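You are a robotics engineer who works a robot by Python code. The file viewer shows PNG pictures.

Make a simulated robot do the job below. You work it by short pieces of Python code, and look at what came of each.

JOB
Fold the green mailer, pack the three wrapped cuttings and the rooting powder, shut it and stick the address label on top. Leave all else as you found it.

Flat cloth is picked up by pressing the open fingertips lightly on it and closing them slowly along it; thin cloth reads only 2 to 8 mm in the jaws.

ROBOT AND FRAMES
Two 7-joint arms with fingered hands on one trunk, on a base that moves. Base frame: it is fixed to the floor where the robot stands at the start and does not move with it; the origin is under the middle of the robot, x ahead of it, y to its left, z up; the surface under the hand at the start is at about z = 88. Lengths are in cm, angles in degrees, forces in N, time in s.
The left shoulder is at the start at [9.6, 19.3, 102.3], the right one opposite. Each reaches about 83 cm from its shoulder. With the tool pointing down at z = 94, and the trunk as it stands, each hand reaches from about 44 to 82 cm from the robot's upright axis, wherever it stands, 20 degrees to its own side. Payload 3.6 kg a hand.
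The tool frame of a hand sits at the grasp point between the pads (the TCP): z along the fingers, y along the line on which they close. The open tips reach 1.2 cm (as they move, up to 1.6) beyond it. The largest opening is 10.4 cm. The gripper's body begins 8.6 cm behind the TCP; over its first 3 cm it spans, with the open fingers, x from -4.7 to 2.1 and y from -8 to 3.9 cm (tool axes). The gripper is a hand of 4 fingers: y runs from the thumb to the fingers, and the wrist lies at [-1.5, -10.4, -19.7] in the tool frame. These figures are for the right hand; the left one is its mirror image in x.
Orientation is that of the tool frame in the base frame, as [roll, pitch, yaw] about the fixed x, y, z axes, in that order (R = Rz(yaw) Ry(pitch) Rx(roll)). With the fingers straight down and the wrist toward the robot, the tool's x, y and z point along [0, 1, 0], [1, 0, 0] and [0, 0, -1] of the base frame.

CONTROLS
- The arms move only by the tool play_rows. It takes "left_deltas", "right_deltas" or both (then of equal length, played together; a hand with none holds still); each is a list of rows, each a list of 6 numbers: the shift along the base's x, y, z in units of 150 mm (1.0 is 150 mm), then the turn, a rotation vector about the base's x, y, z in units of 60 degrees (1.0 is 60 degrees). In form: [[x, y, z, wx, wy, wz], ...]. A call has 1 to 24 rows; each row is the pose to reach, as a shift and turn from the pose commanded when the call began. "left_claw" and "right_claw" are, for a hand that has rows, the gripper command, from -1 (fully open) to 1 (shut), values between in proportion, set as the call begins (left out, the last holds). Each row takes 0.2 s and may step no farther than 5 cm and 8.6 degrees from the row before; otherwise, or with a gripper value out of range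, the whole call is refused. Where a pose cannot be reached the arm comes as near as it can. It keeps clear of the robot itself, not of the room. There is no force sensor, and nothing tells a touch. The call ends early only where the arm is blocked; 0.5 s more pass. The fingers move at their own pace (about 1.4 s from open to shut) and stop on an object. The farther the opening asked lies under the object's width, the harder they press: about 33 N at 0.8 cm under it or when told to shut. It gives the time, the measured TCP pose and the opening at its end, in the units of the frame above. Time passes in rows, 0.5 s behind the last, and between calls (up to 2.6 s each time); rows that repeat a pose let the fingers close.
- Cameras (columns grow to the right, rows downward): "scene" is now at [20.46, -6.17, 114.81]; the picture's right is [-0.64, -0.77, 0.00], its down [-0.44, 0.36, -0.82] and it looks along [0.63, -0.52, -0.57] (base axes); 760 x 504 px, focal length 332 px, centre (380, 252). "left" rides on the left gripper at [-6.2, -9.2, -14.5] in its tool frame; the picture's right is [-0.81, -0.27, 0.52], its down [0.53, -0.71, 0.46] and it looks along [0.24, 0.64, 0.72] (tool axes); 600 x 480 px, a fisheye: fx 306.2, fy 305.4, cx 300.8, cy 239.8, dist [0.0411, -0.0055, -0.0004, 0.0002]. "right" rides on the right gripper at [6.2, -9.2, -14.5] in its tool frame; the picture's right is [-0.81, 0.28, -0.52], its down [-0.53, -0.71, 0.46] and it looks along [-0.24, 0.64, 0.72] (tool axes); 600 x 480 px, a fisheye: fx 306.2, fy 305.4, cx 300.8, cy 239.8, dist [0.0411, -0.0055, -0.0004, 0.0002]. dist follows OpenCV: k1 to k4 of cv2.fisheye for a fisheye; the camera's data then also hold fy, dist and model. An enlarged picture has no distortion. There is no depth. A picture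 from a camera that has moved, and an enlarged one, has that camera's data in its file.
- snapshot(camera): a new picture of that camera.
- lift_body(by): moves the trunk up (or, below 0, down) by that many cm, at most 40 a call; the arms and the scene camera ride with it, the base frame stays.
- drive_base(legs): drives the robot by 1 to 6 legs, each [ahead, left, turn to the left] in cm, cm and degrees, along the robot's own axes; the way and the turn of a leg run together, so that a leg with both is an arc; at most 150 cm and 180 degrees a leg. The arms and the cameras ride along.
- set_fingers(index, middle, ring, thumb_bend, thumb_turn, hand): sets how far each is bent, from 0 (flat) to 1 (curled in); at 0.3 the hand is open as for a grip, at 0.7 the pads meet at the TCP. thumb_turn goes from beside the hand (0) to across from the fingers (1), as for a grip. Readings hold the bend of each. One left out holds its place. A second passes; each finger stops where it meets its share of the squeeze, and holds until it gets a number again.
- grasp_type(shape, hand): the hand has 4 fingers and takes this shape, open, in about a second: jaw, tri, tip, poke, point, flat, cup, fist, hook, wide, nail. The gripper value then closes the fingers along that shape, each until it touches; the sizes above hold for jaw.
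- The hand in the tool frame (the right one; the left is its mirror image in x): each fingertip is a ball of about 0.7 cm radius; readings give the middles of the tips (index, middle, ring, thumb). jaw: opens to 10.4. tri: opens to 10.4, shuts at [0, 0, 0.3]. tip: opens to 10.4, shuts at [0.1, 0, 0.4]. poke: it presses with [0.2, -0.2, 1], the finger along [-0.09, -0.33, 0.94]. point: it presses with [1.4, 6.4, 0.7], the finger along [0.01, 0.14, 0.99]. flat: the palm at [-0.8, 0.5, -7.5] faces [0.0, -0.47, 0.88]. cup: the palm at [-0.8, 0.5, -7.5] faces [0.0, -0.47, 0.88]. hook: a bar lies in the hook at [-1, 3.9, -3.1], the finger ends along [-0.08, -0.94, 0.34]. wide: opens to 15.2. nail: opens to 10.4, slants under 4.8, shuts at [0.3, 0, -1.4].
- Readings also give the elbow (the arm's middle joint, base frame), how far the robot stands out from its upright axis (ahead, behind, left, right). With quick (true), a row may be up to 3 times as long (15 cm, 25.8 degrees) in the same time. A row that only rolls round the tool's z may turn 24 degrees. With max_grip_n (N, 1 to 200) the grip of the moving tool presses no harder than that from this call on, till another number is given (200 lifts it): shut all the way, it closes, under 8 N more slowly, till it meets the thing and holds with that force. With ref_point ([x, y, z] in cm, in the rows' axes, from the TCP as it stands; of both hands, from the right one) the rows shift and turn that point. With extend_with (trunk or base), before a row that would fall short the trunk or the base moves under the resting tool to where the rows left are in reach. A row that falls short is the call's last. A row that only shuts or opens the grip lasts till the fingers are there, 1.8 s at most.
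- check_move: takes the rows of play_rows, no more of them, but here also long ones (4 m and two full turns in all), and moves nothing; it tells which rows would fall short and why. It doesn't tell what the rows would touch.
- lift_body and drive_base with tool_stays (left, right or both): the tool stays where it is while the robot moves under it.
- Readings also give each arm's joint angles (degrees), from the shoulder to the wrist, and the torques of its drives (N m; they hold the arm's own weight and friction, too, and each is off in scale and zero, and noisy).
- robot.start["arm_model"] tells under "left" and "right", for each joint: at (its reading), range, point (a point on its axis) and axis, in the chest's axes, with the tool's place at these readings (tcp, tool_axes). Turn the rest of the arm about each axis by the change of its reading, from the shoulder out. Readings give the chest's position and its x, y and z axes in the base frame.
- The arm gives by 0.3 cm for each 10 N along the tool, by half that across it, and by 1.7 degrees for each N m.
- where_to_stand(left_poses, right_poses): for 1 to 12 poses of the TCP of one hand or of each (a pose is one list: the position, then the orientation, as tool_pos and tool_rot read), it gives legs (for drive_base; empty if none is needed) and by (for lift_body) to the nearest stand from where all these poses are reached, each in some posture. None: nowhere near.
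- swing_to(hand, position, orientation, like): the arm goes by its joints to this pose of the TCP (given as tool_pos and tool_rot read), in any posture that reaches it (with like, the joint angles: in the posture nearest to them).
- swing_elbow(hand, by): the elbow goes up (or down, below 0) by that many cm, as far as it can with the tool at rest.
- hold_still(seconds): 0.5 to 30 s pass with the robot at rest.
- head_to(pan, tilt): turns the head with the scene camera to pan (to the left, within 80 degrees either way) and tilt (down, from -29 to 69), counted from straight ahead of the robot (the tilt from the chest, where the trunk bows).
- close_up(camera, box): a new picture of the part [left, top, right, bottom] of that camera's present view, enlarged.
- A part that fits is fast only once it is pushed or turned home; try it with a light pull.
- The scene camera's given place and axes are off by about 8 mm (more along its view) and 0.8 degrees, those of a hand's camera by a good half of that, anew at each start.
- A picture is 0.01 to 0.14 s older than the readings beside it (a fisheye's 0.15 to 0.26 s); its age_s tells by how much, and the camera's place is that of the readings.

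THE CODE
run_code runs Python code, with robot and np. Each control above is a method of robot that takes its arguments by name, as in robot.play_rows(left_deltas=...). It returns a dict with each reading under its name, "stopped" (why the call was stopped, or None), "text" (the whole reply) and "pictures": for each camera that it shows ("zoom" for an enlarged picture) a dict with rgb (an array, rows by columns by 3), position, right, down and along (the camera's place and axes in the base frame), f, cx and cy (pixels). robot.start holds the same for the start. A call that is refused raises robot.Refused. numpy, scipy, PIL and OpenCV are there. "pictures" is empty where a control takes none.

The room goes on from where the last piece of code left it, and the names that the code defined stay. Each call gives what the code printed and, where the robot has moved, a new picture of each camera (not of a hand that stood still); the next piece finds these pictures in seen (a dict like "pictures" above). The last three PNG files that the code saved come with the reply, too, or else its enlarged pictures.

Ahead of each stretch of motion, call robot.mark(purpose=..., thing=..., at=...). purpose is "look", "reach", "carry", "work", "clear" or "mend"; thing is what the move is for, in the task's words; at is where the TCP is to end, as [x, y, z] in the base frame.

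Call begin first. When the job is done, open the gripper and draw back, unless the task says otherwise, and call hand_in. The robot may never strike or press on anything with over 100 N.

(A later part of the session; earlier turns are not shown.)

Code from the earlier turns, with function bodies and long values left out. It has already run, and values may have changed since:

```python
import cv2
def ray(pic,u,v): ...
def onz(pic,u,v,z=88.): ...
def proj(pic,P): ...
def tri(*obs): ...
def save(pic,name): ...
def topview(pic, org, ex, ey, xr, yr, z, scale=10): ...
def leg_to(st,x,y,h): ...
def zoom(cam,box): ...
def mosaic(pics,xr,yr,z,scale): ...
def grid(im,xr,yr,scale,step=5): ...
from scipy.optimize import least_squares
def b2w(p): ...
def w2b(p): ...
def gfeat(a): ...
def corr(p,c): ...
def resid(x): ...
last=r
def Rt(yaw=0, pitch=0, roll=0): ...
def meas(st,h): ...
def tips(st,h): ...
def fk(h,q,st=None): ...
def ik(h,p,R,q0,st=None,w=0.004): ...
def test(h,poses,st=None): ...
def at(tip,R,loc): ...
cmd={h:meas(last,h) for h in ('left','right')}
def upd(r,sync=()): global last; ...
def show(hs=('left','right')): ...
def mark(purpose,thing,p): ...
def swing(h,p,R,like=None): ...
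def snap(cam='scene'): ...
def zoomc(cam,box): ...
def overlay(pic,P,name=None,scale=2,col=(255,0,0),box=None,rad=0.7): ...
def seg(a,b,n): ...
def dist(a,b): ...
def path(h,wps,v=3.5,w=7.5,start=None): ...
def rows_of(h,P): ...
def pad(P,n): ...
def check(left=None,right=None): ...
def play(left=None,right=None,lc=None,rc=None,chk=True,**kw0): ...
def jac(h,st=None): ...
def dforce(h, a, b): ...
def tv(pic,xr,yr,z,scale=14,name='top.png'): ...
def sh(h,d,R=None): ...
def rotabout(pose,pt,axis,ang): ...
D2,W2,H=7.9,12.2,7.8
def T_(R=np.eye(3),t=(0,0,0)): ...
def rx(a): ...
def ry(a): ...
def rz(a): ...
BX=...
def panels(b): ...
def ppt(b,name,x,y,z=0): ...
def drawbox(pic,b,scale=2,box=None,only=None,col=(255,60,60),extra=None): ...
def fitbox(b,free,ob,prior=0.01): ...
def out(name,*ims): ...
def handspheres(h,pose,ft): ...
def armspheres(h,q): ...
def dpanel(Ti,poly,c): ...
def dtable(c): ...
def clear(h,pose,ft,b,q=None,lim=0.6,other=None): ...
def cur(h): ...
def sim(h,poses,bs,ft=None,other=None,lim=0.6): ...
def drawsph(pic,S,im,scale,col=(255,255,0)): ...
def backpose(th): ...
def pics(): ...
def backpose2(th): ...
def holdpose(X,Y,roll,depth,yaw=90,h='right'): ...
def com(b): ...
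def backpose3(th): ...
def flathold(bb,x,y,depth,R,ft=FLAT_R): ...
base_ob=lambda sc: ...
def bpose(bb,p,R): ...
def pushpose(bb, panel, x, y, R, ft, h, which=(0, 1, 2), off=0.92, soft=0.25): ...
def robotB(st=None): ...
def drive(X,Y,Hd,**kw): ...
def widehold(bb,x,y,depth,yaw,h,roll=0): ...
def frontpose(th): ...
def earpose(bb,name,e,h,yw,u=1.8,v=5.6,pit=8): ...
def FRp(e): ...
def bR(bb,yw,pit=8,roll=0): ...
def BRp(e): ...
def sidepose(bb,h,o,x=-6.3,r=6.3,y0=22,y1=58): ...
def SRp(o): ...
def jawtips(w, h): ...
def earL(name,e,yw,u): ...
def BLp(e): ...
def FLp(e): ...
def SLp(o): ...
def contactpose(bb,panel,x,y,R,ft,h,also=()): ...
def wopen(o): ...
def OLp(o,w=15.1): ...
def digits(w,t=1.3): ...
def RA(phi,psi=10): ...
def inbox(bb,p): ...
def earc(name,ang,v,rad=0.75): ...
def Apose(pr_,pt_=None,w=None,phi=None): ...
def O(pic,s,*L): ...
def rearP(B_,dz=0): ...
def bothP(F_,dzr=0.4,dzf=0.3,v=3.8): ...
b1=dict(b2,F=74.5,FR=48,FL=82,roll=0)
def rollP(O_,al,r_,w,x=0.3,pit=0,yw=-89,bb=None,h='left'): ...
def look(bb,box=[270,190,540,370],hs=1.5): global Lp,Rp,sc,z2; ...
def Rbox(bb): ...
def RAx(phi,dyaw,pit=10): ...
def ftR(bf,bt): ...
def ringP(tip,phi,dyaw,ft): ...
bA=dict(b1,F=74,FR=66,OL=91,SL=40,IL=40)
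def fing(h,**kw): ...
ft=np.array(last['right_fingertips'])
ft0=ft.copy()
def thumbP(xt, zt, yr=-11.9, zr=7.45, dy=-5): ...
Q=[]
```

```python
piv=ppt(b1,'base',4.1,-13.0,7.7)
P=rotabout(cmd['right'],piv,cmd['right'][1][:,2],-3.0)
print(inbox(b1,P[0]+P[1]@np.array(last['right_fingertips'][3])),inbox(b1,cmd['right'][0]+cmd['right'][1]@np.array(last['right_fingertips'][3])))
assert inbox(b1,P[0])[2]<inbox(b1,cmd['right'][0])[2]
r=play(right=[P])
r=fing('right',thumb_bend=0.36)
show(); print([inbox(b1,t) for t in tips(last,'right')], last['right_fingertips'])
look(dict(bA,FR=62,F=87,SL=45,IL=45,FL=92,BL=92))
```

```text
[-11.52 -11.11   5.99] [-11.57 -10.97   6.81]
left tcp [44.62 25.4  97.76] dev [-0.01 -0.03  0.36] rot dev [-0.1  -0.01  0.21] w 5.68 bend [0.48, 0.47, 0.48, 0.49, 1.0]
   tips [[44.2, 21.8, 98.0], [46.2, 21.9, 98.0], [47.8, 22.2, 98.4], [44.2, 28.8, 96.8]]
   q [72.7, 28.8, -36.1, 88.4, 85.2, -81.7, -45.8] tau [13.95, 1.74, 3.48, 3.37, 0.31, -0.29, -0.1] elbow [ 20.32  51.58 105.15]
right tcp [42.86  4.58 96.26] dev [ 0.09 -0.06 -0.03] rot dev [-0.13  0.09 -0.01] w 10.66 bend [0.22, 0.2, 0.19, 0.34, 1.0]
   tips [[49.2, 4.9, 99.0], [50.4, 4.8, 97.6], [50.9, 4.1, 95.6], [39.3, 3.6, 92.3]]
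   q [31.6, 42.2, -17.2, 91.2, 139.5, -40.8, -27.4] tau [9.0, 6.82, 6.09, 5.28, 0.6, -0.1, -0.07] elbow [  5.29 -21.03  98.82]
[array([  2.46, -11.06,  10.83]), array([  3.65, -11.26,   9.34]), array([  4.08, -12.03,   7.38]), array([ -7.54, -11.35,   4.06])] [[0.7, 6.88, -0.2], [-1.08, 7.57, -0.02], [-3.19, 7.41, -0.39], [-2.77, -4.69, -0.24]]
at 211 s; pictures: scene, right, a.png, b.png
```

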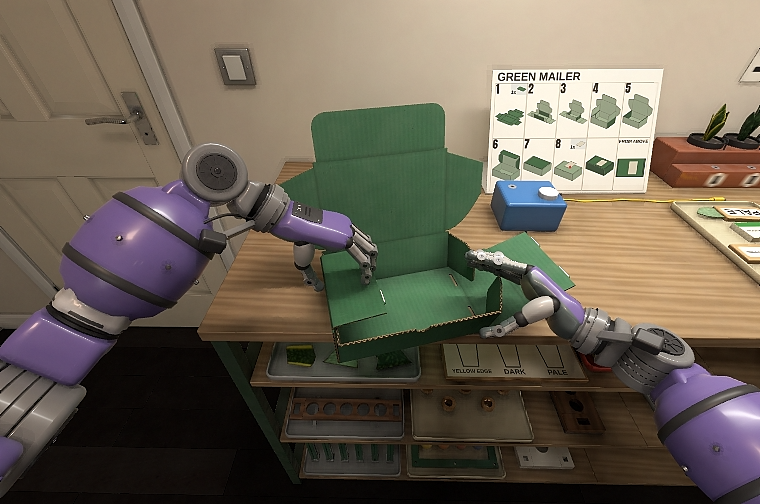

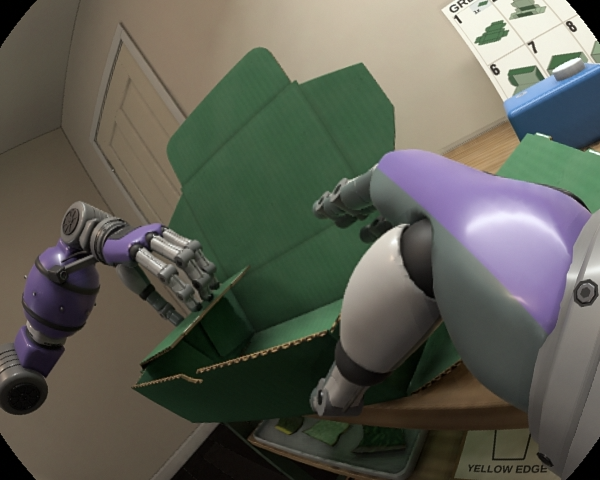

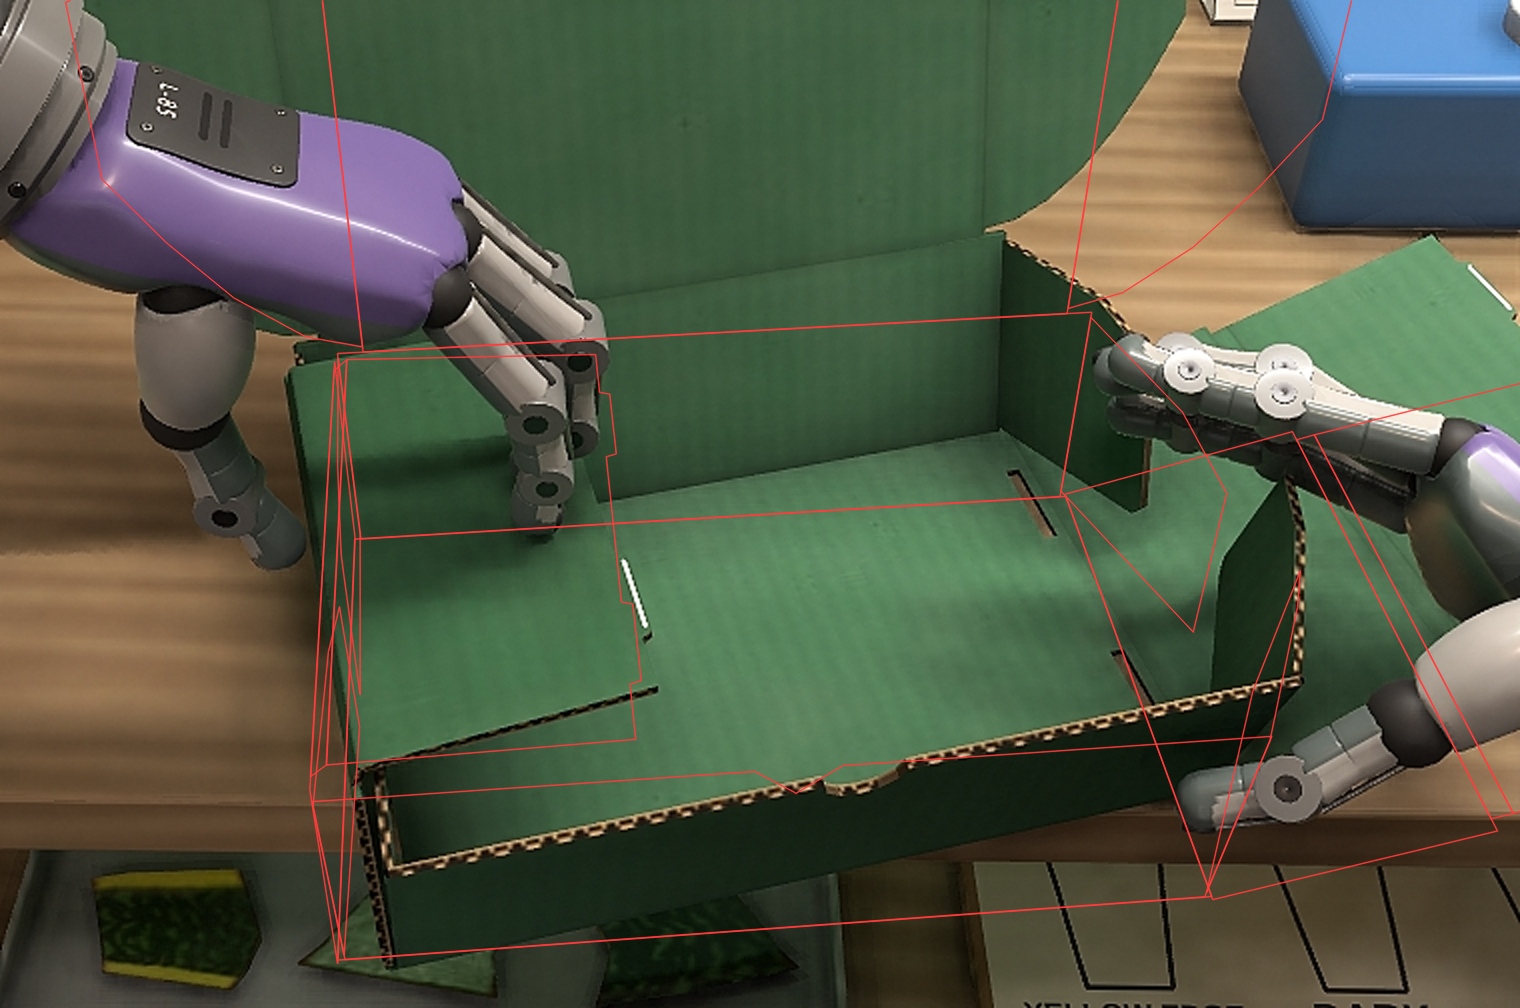

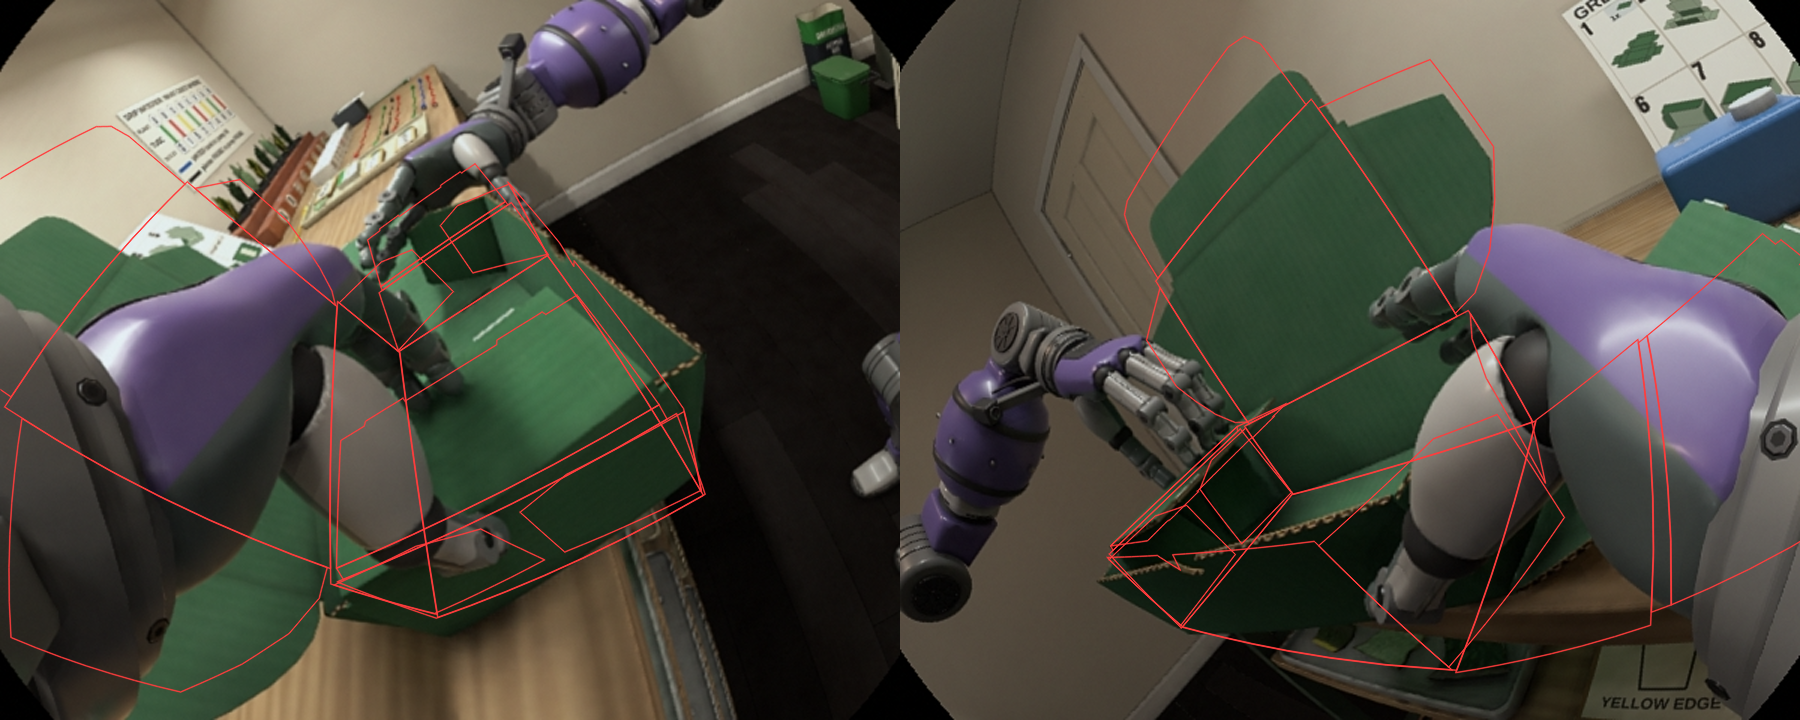

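```python
sc,Lp,Rp=pics()
z2=zoomc('scene',[270,190,540,370])
ob=O(z2,2,('base',7.9,-12.2,1001,430),('B',7.8,-12,1003,235),('B',7.8,12,300,345),('F',-7.8,12,393,866),('F',-7.8,-12,1297,678),('FR',-6.05,-7.4,1287,480),('FR',-.3,-7.4,1222,560),('BR',.3,-7.4,1133,512),('IL',-7.35,7.65,656,690),('OL',-8,0,393,966),('IR',7.35,-7.65,1433,238))
ob+=O(Rp,1.5,('DR',12.3,-6.9,1443-900,96),('DR',6.7,-6.9,1493-900,163),('F',-7.8,12,1102-900,578),('IL',7.35,7.65,1270-900,402))
b2=fitbox(dict(bA,FR=62,F=74,B=73,yaw=14,SL=42,IL=42,FL=97,BL=97,OR=25),['x','y','yaw','F','B','FR','BR','IL','OR'],ob)
out('a.png',drawbox(z2,b2,2))
out('b.png',drawbox(Lp,b2,1.5),drawbox(Rp,b2,1.5))
for h in ('left','right'): print(h,[inbox(b2,t) for t in tips(last,h)])
```

```text
{'x': 47.25, 'y': 15.76, 'yaw': 14.75, 'F': 74.85, 'B': 75.91, 'FR': 62.44, 'BR': 77.08, 'IL': 44.72, 'OR': 22.88} res [0.1 0.7 1.1 1.6 0.4 0.9 1.3 1.1 4.4 0.5 0.7 0.9 2.5 4.1 7.7]
left [array([-1.4 ,  6.58,  9.8 ]), array([0.51, 6.19, 9.77]), array([ 2.19,  6.03, 10.18]), array([ 0.37, 13.43,  8.58])]
right [array([ -0.89, -11.02,  10.83]), array([  0.25, -11.41,   9.34]), array([  0.55, -12.24,   7.38]), array([-10.81,  -9.7 ,   4.06])]
at 211 s; pictures: a.png, b.png
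```

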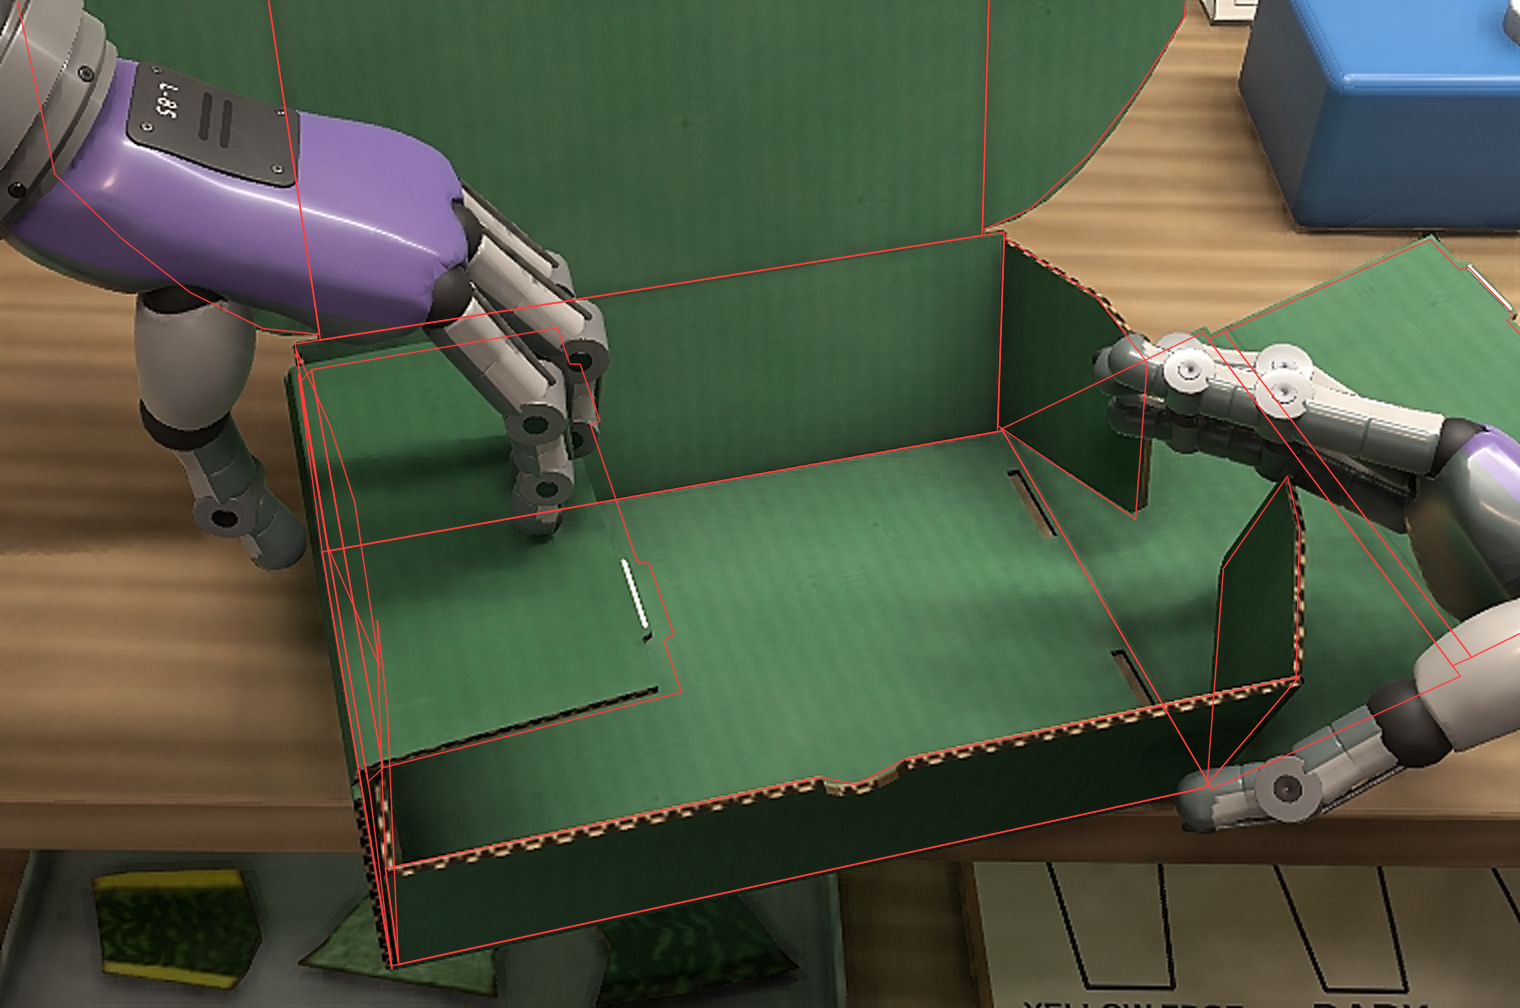

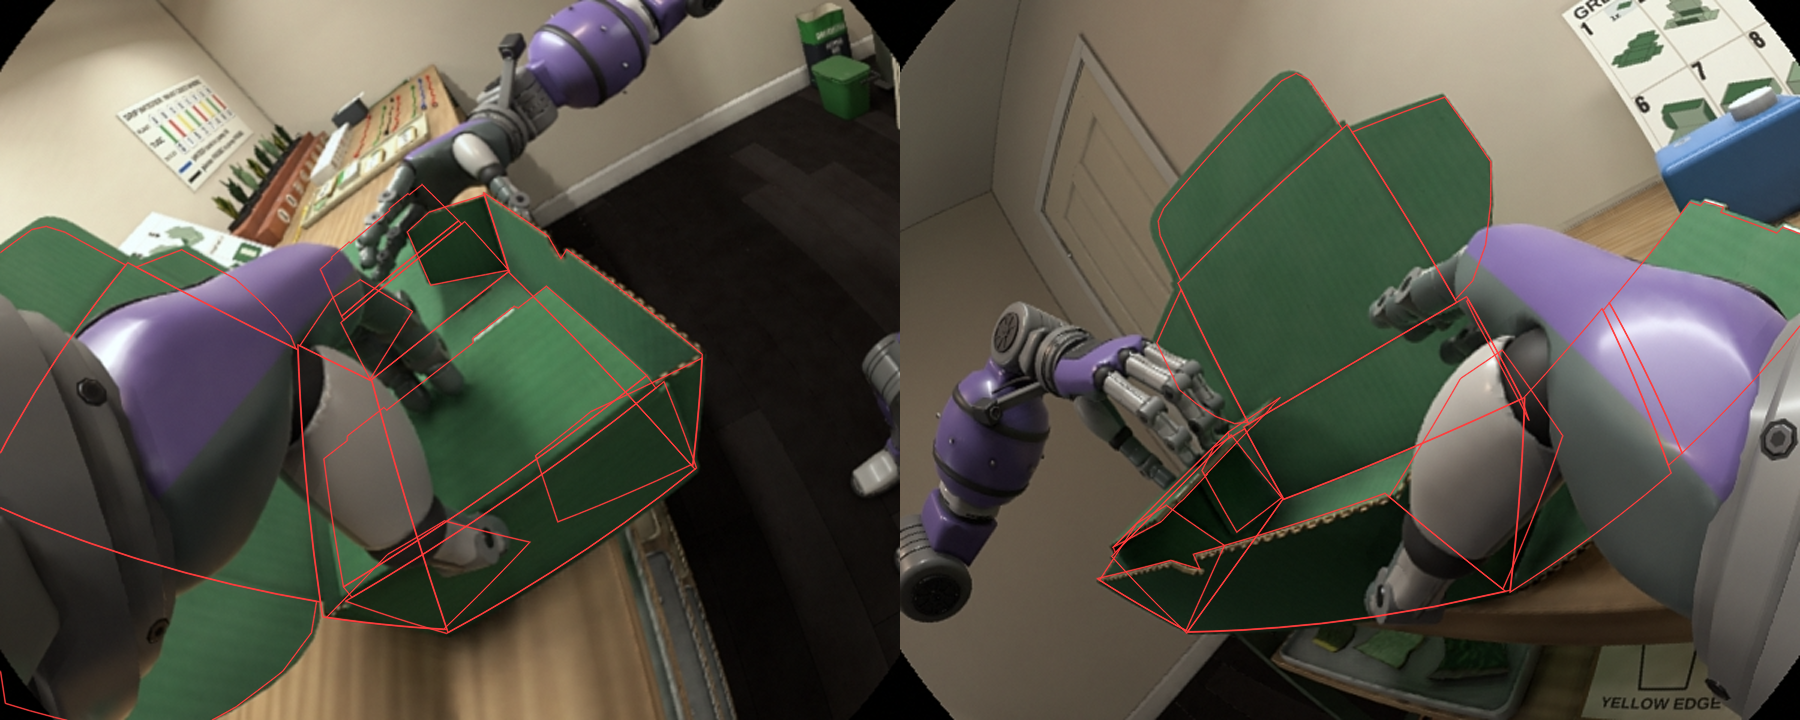

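```python
za=zoomc('scene',[312,300,392,368])
zb=zoomc('right',[120,250,290,420])
zc=zoomc('left',[400,220,500,320])
out('a.png',cv2.resize(za['rgb'],None,fx=1.5,fy=1.5))
out('b.png',cv2.resize(zb['rgb'],None,fx=1.5,fy=1.5),cv2.resize(zc['rgb'],None,fx=1.5,fy=1.5))
```

```text
at 211 s; pictures: a.png, b.png
```

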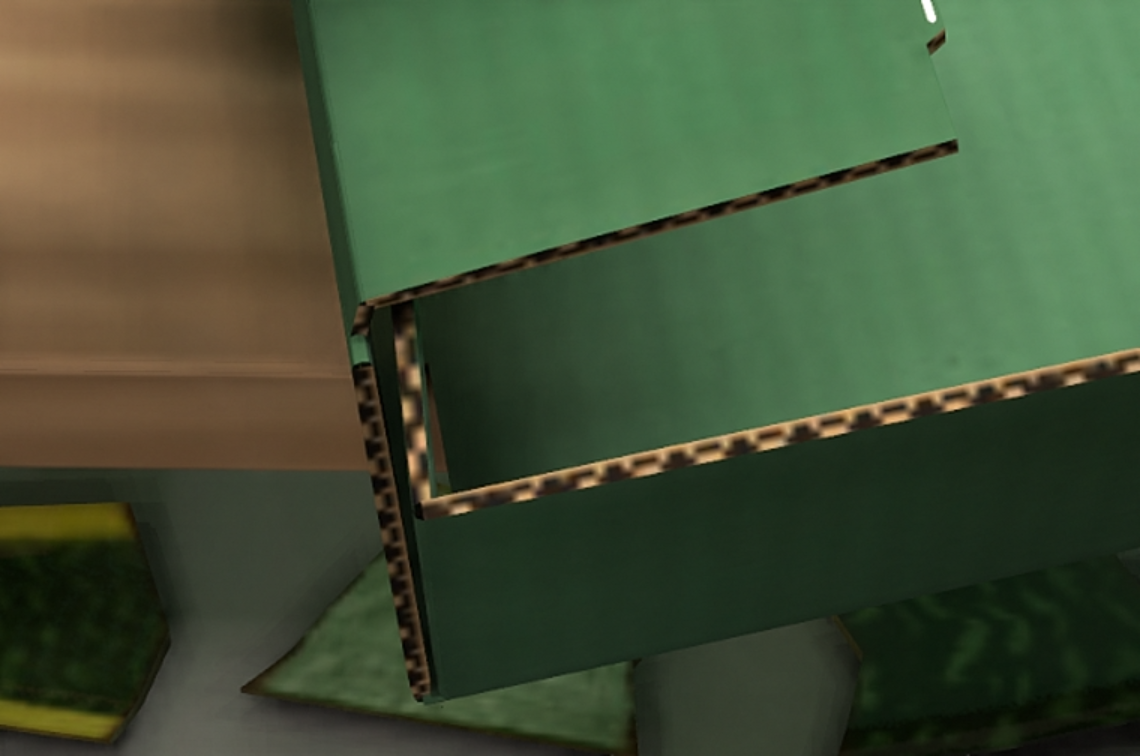

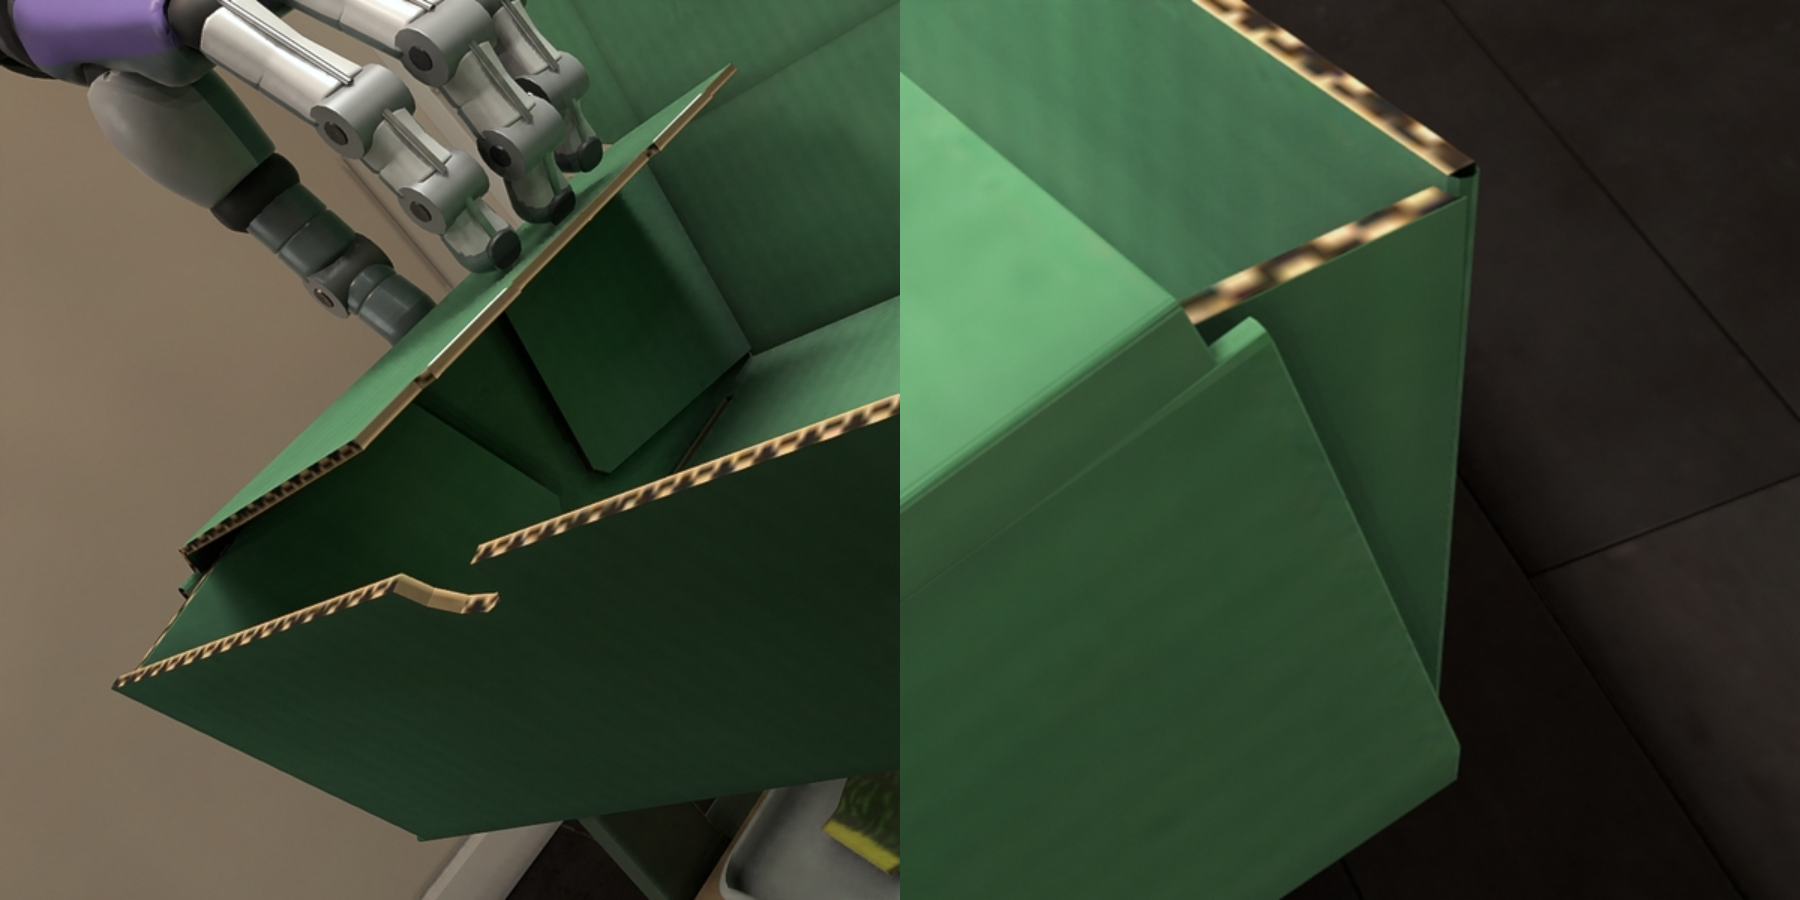

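```python
b1=dict(b2,OL=89,SL=25,IL=58,FL=93,BL=94); Rbx=Rbox(b1)
def holdW(B_,v,w,phi,dy=-3,lift=0.0):
    ft=jawtips(w,'right'); tip=earc('BR',B_,v)+np.array([0,1.3,-0.6+lift])
    return ringP(tip,phi,dy,ft),ft
ftW=jawtips(15.15,'right')
st0=(cmd['right'][0]+np.array([-0.3,0,1.0]),cmd['right'][1])
W1=ringP((1.2,-11.9,9.9),6,-6,ftW)
W2=holdW(76,3.4,15.15,3,-3,1.3)[0]
W3=[holdW(B_,3.4,15.15,3,-3,l)[0] for B_,l in ((76,0.3),(80,0),(85,0),(90,0))]
W4=[holdW(90,3.4,15.15,ph,dy)[0] for ph,dy in ((8,-3.5),(12,-4),(15.5,-4.5))]
for P,B_ in [(cmd['right'],76),(W1,76),(W2,76)]+list(zip(W3,(76,79,83,87)))+[(P,87) for P in W4]:
    print(inbox(b1,P[0]),[inbox(b1,P[0]+P[1]@t) for t in ftW[[2,3]]],clear('right',P,ftW,dict(b1,B=B_),lim=0.7))
PR=path('right',[W1,W2])+W3+W4
print(len(PR),check(right=PR))
```

```text
Traceback (most recent call last):
  File "code118", line 3, in holdW
    ft=jawtips(w,'right'); tip=earc('BR',B_,v)+np.array([0,1.3,-0.6+lift])
                               ~~~~^^^^^^^^^^^
  File "code90", line 11, in earc
    p=inbox(b1,ppt(bb,name,s*(7.6-0.061*v+rad),-v)); p[1]=YA; return p
               ~~~^^^^^^^^^^^^^^^^^^^^^^^^^^^^^^^^
  File "code28", line 24, in ppt
    def ppt(b,name,x,y,z=0): return (panels(b)[name][0]@np.array([x,y,z,1.]))[:3]
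                                     ~~~~~~^^^
  File "code28", line 11, in panels
    P['base']=(T0,[(-D2,-W2),(D2,-W2),(D2,W2),(-D2,W2)])
                        ^^^
TypeError: bad operand type for unary -: 'tuple'
at 211 s; pictures: none, as the robot has not moved
```

```python
W2=12.2
print(D2,W2,H,T_,BX if not hasattr(BX,'shape') else BX.shape)
G1=ringP((1.2,-11.9,9.9),6,-6,ftW if 'ftW' in globals() else jawtips(15.15,'right'))
ftW=jawtips(15.15,'right')
G2=holdW(76,3.4,15.15,3,-3,1.3)[0]
G3=[holdW(B_,3.4,15.15,3,-3,l)[0] for B_,l in ((76,0.3),(80,0),(85,0),(90,0))]
G4=[holdW(90,3.4,15.15,ph,dy)[0] for ph,dy in ((8,-3.5),(12,-4),(15.5,-4.5))]
for P,B_ in [(cmd['right'],76),(G1,76),(G2,76)]+list(zip(G3,(76,79,83,87)))+[(P,87) for P in G4]:
    print(inbox(b1,P[0]),[inbox(b1,P[0]+P[1]@t) for t in ftW[[2,3]]],clear('right',P,ftW,dict(b1,B=B_),lim=0.7))
PR=path('right',[G1,G2])+G3+G4
print(len(PR),check(right=PR))
```

```text
7.9 12.2 7.8 <function T_ at 0x7f2f2c7f82c0> {'x': 45.1, 'y': 18.75, 'z': 88.2, 'yaw': 0, 'tilt': 0, 'roll': 0, 'F': 0, 'B': 0, 'lid': 0, 'tuck': 0, 'FL': 0, 'FR': 0, 'BL': 0, 'BR': 0, 'DL': 0, 'DR': 0, 'OL': 0, 'OR': 0, 'SL': 0, 'SR': 0, 'IL': 0, 'IR': 0}
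[-7.16 -9.62  8.07] [array([  0.9 , -13.35,   8.31]), array([-15.27,  -9.42,   5.83])] []
[-7.09 -9.14 11.47] [array([  1.2, -11.9,   9.9]), array([-15.47,  -9.85,  10.91])] []
[-1.66 -9.35 11.41] [array([  6.65, -11.75,   9.4 ]), array([-10.01, -10.42,  11.28])] []
[-1.66 -9.35 10.41] [array([  6.65, -11.75,   8.4 ]), array([-10.01, -10.42,  10.28])] ['BR:f2_75 0.0out']
[-2.26 -9.35 10.  ] [array([  6.05, -11.75,   7.99]), array([-10.62, -10.42,   9.87])] ['BR:f2_75 -0.2out']
[-3.01 -9.35  9.8 ] [array([  5.31, -11.75,   7.8 ]), array([-11.36, -10.42,   9.68])] ['BR:f2_75 -0.2out']
[-3.73 -9.35  9.55] [array([  4.59, -11.75,   7.54]), array([-12.08, -10.42,   9.42])] ['FR:palm 0.5out', 'BR:f2_75 -0.2out']
[-3.88 -9.4   8.81] [array([  4.59, -11.75,   7.54]), array([-12.19, -10.52,   7.98])] ['FR:palm 0.5out', 'BR:f2_75 -0.2out']
[-3.96 -9.42  8.22] [array([  4.59, -11.75,   7.54]), array([-12.18, -10.58,   6.82])] ['FR:palm 0.5out', 'BR:f2_75 -0.3out']
[-3.99 -9.44  7.69] [array([  4.59, -11.75,   7.54]), array([-12.11, -10.62,   5.81])] ['FR:palm 0.3out', 'BR:f2_75 -0.3out', 'IR:flange 0.2in']
11 True
at 211 s; pictures: scene
```

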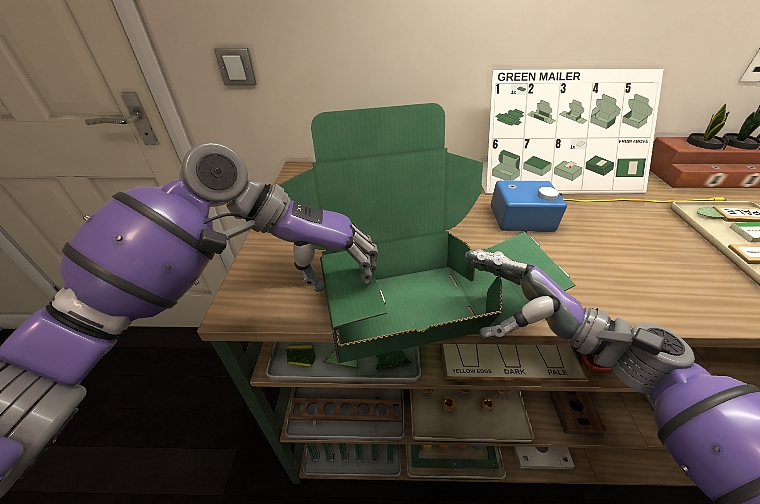

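```python
G4=[holdW(90,3.4,15.15,ph,dy)[0] for ph,dy in ((8,-3),(12,-3),(14.5,-3))]
mark('mend','front and back walls of the mailer (hold both upright with the wide hand)',G4[-1][0])
r=robot.grasp_type(shape='wide',hand='right'); upd(r,())
PR=path('right',[G1,G2])+G3+G4
r=play(left=[sh('left',[0,0,0.45])],right=PR)
show(); print([inbox(b1,t) for t in tips(last,'right')], last['right_fingertips'])
look(dict(b1,B=87))
```

```text
left tcp [44.61 25.68 97.92] dev [-0.02  0.25  0.07] rot dev [-0.08 -0.21  0.11] w 5.63 bend [0.48, 0.48, 0.48, 0.49, 1.0]
   tips [[44.5, 22.1, 98.1], [46.1, 22.3, 98.2], [47.8, 22.4, 98.6], [44.2, 29.1, 97.0]]
   q [72.7, 29.0, -36.0, 88.4, 85.4, -82.0, -45.8] tau [14.83, 1.69, 4.5, 3.61, 0.56, 0.14, -0.06] elbow [ 20.32  52.08 105.19]
right tcp [45.89  5.28 96.75] dev [ 0.09 -0.14  0.69] rot dev [-0.46  0.69 -0.23] w 15.16 bend [0.14, 0.16, 0.13, 0.0, 1.0]
   tips [[53.9, 5.9, 99.6], [54.3, 5.9, 97.9], [54.8, 5.3, 96.3], [38.1, 2.0, 95.9]]
   q [48.6, 39.7, -26.8, 74.3, 137.9, -55.4, -22.1] tau [7.53, 6.63, 2.32, 1.77, -1.3, 0.31, -0.68] elbow [ 12.12 -19.21 100.17]
[array([  3.9 , -11.19,  11.38]), array([  4.31, -11.37,   9.71]), array([  4.66, -12.06,   8.06]), array([-12.39, -10.99,   7.68])] [[0.67, 8.34, -1.46], [-1.05, 8.36, -1.32], [-2.84, 8.32, -1.68], [0.88, -8.36, -1.47]]
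at 215 s; pictures: scene, right, a.png, b.png
```

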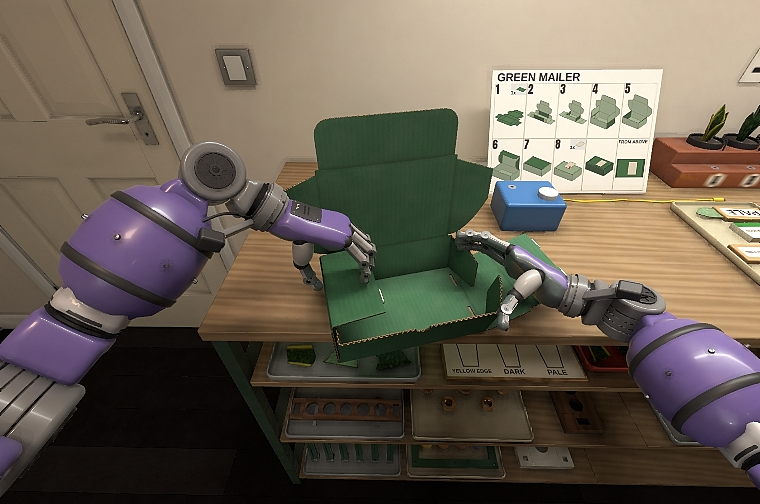

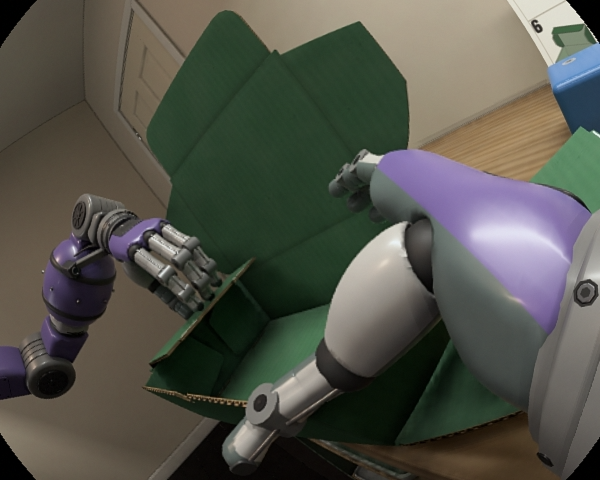

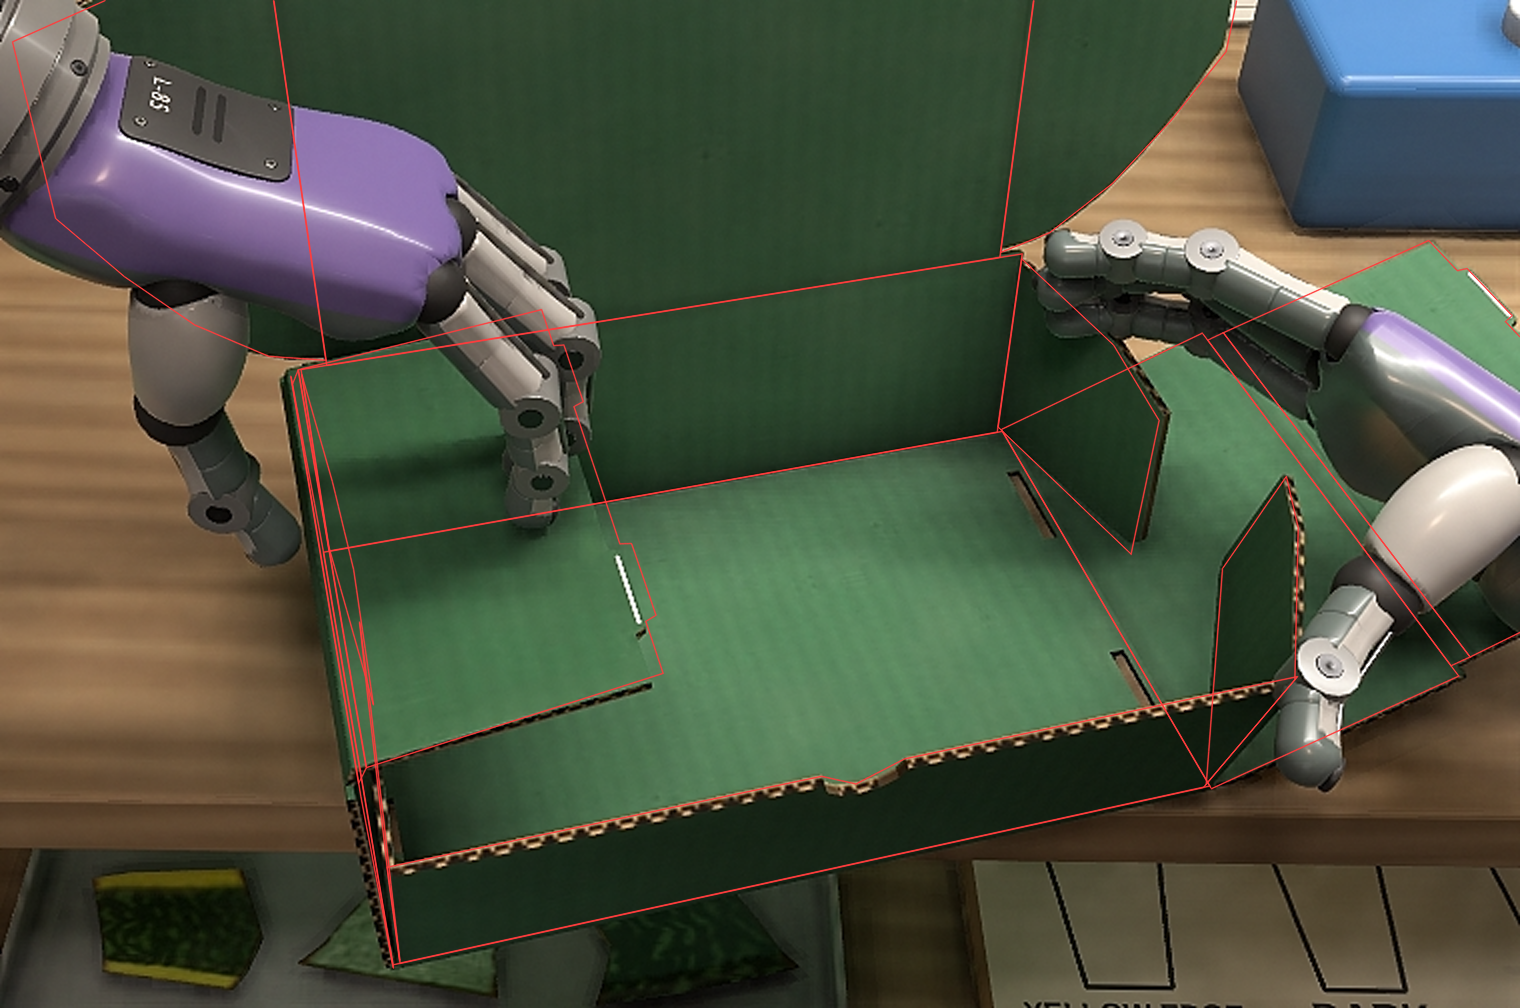

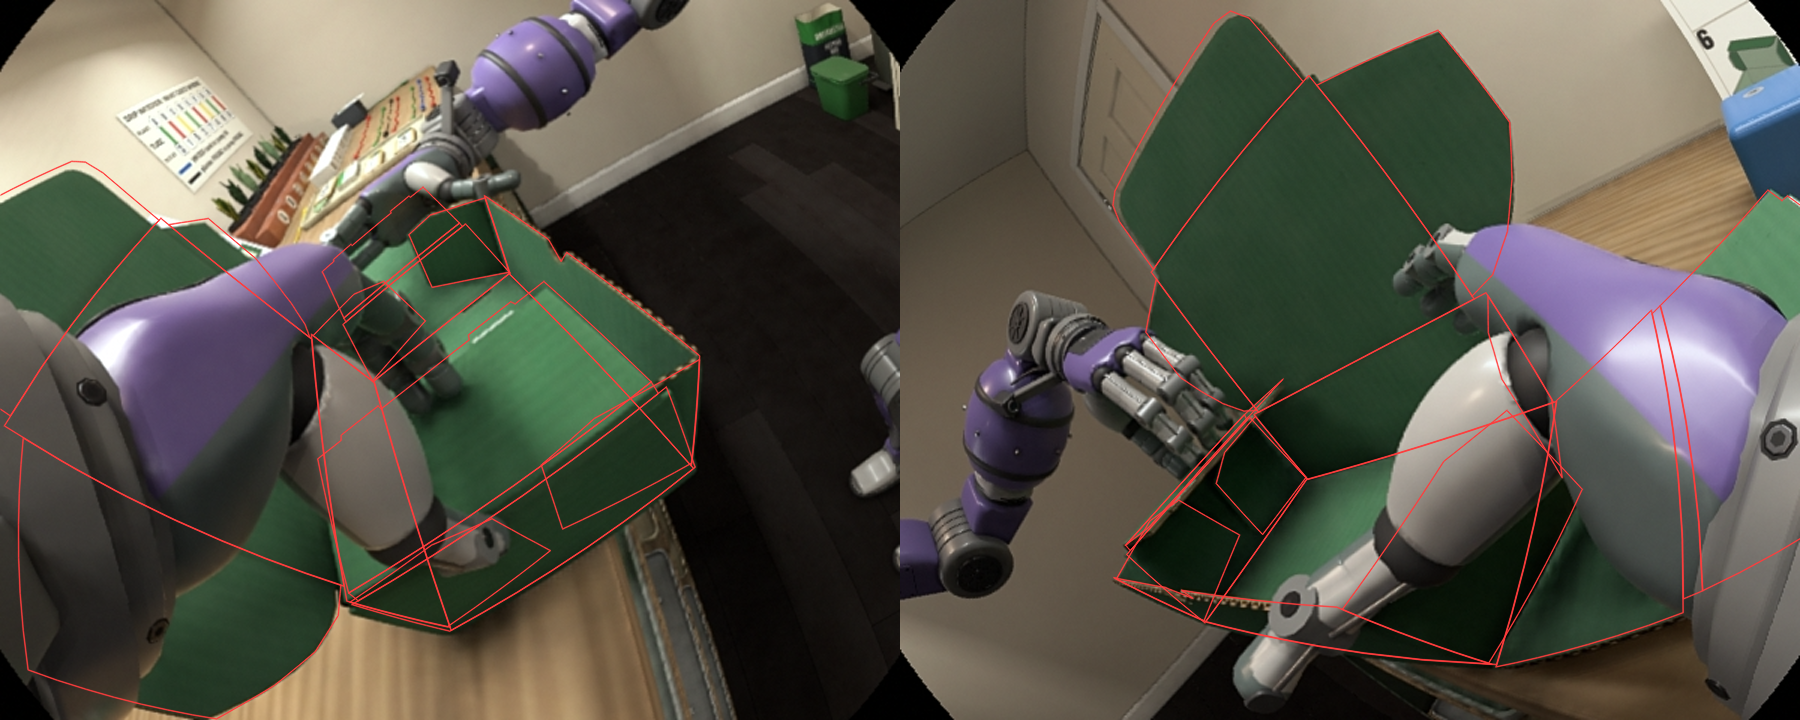

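```python
za=zoomc('scene',[480,280,540,335]); zb=zoomc('right',[215,360,325,480]); zc=zoomc('left',[270,100,360,160])
out('a.png',drawbox(za,dict(b1,B=87),1.5))
out('b.png',drawbox(zb,dict(b1,B=87),1.5),drawbox(zc,dict(b1,B=87),1.5))
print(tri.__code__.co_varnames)
k=tri((z2,1328/2,665/2),(Rp,390/1.5,604/1.5)); print(k)
```

```text
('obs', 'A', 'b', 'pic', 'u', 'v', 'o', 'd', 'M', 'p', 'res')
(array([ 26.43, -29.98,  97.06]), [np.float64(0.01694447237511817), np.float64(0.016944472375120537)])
at 215 s; pictures: a.png, b.png
```

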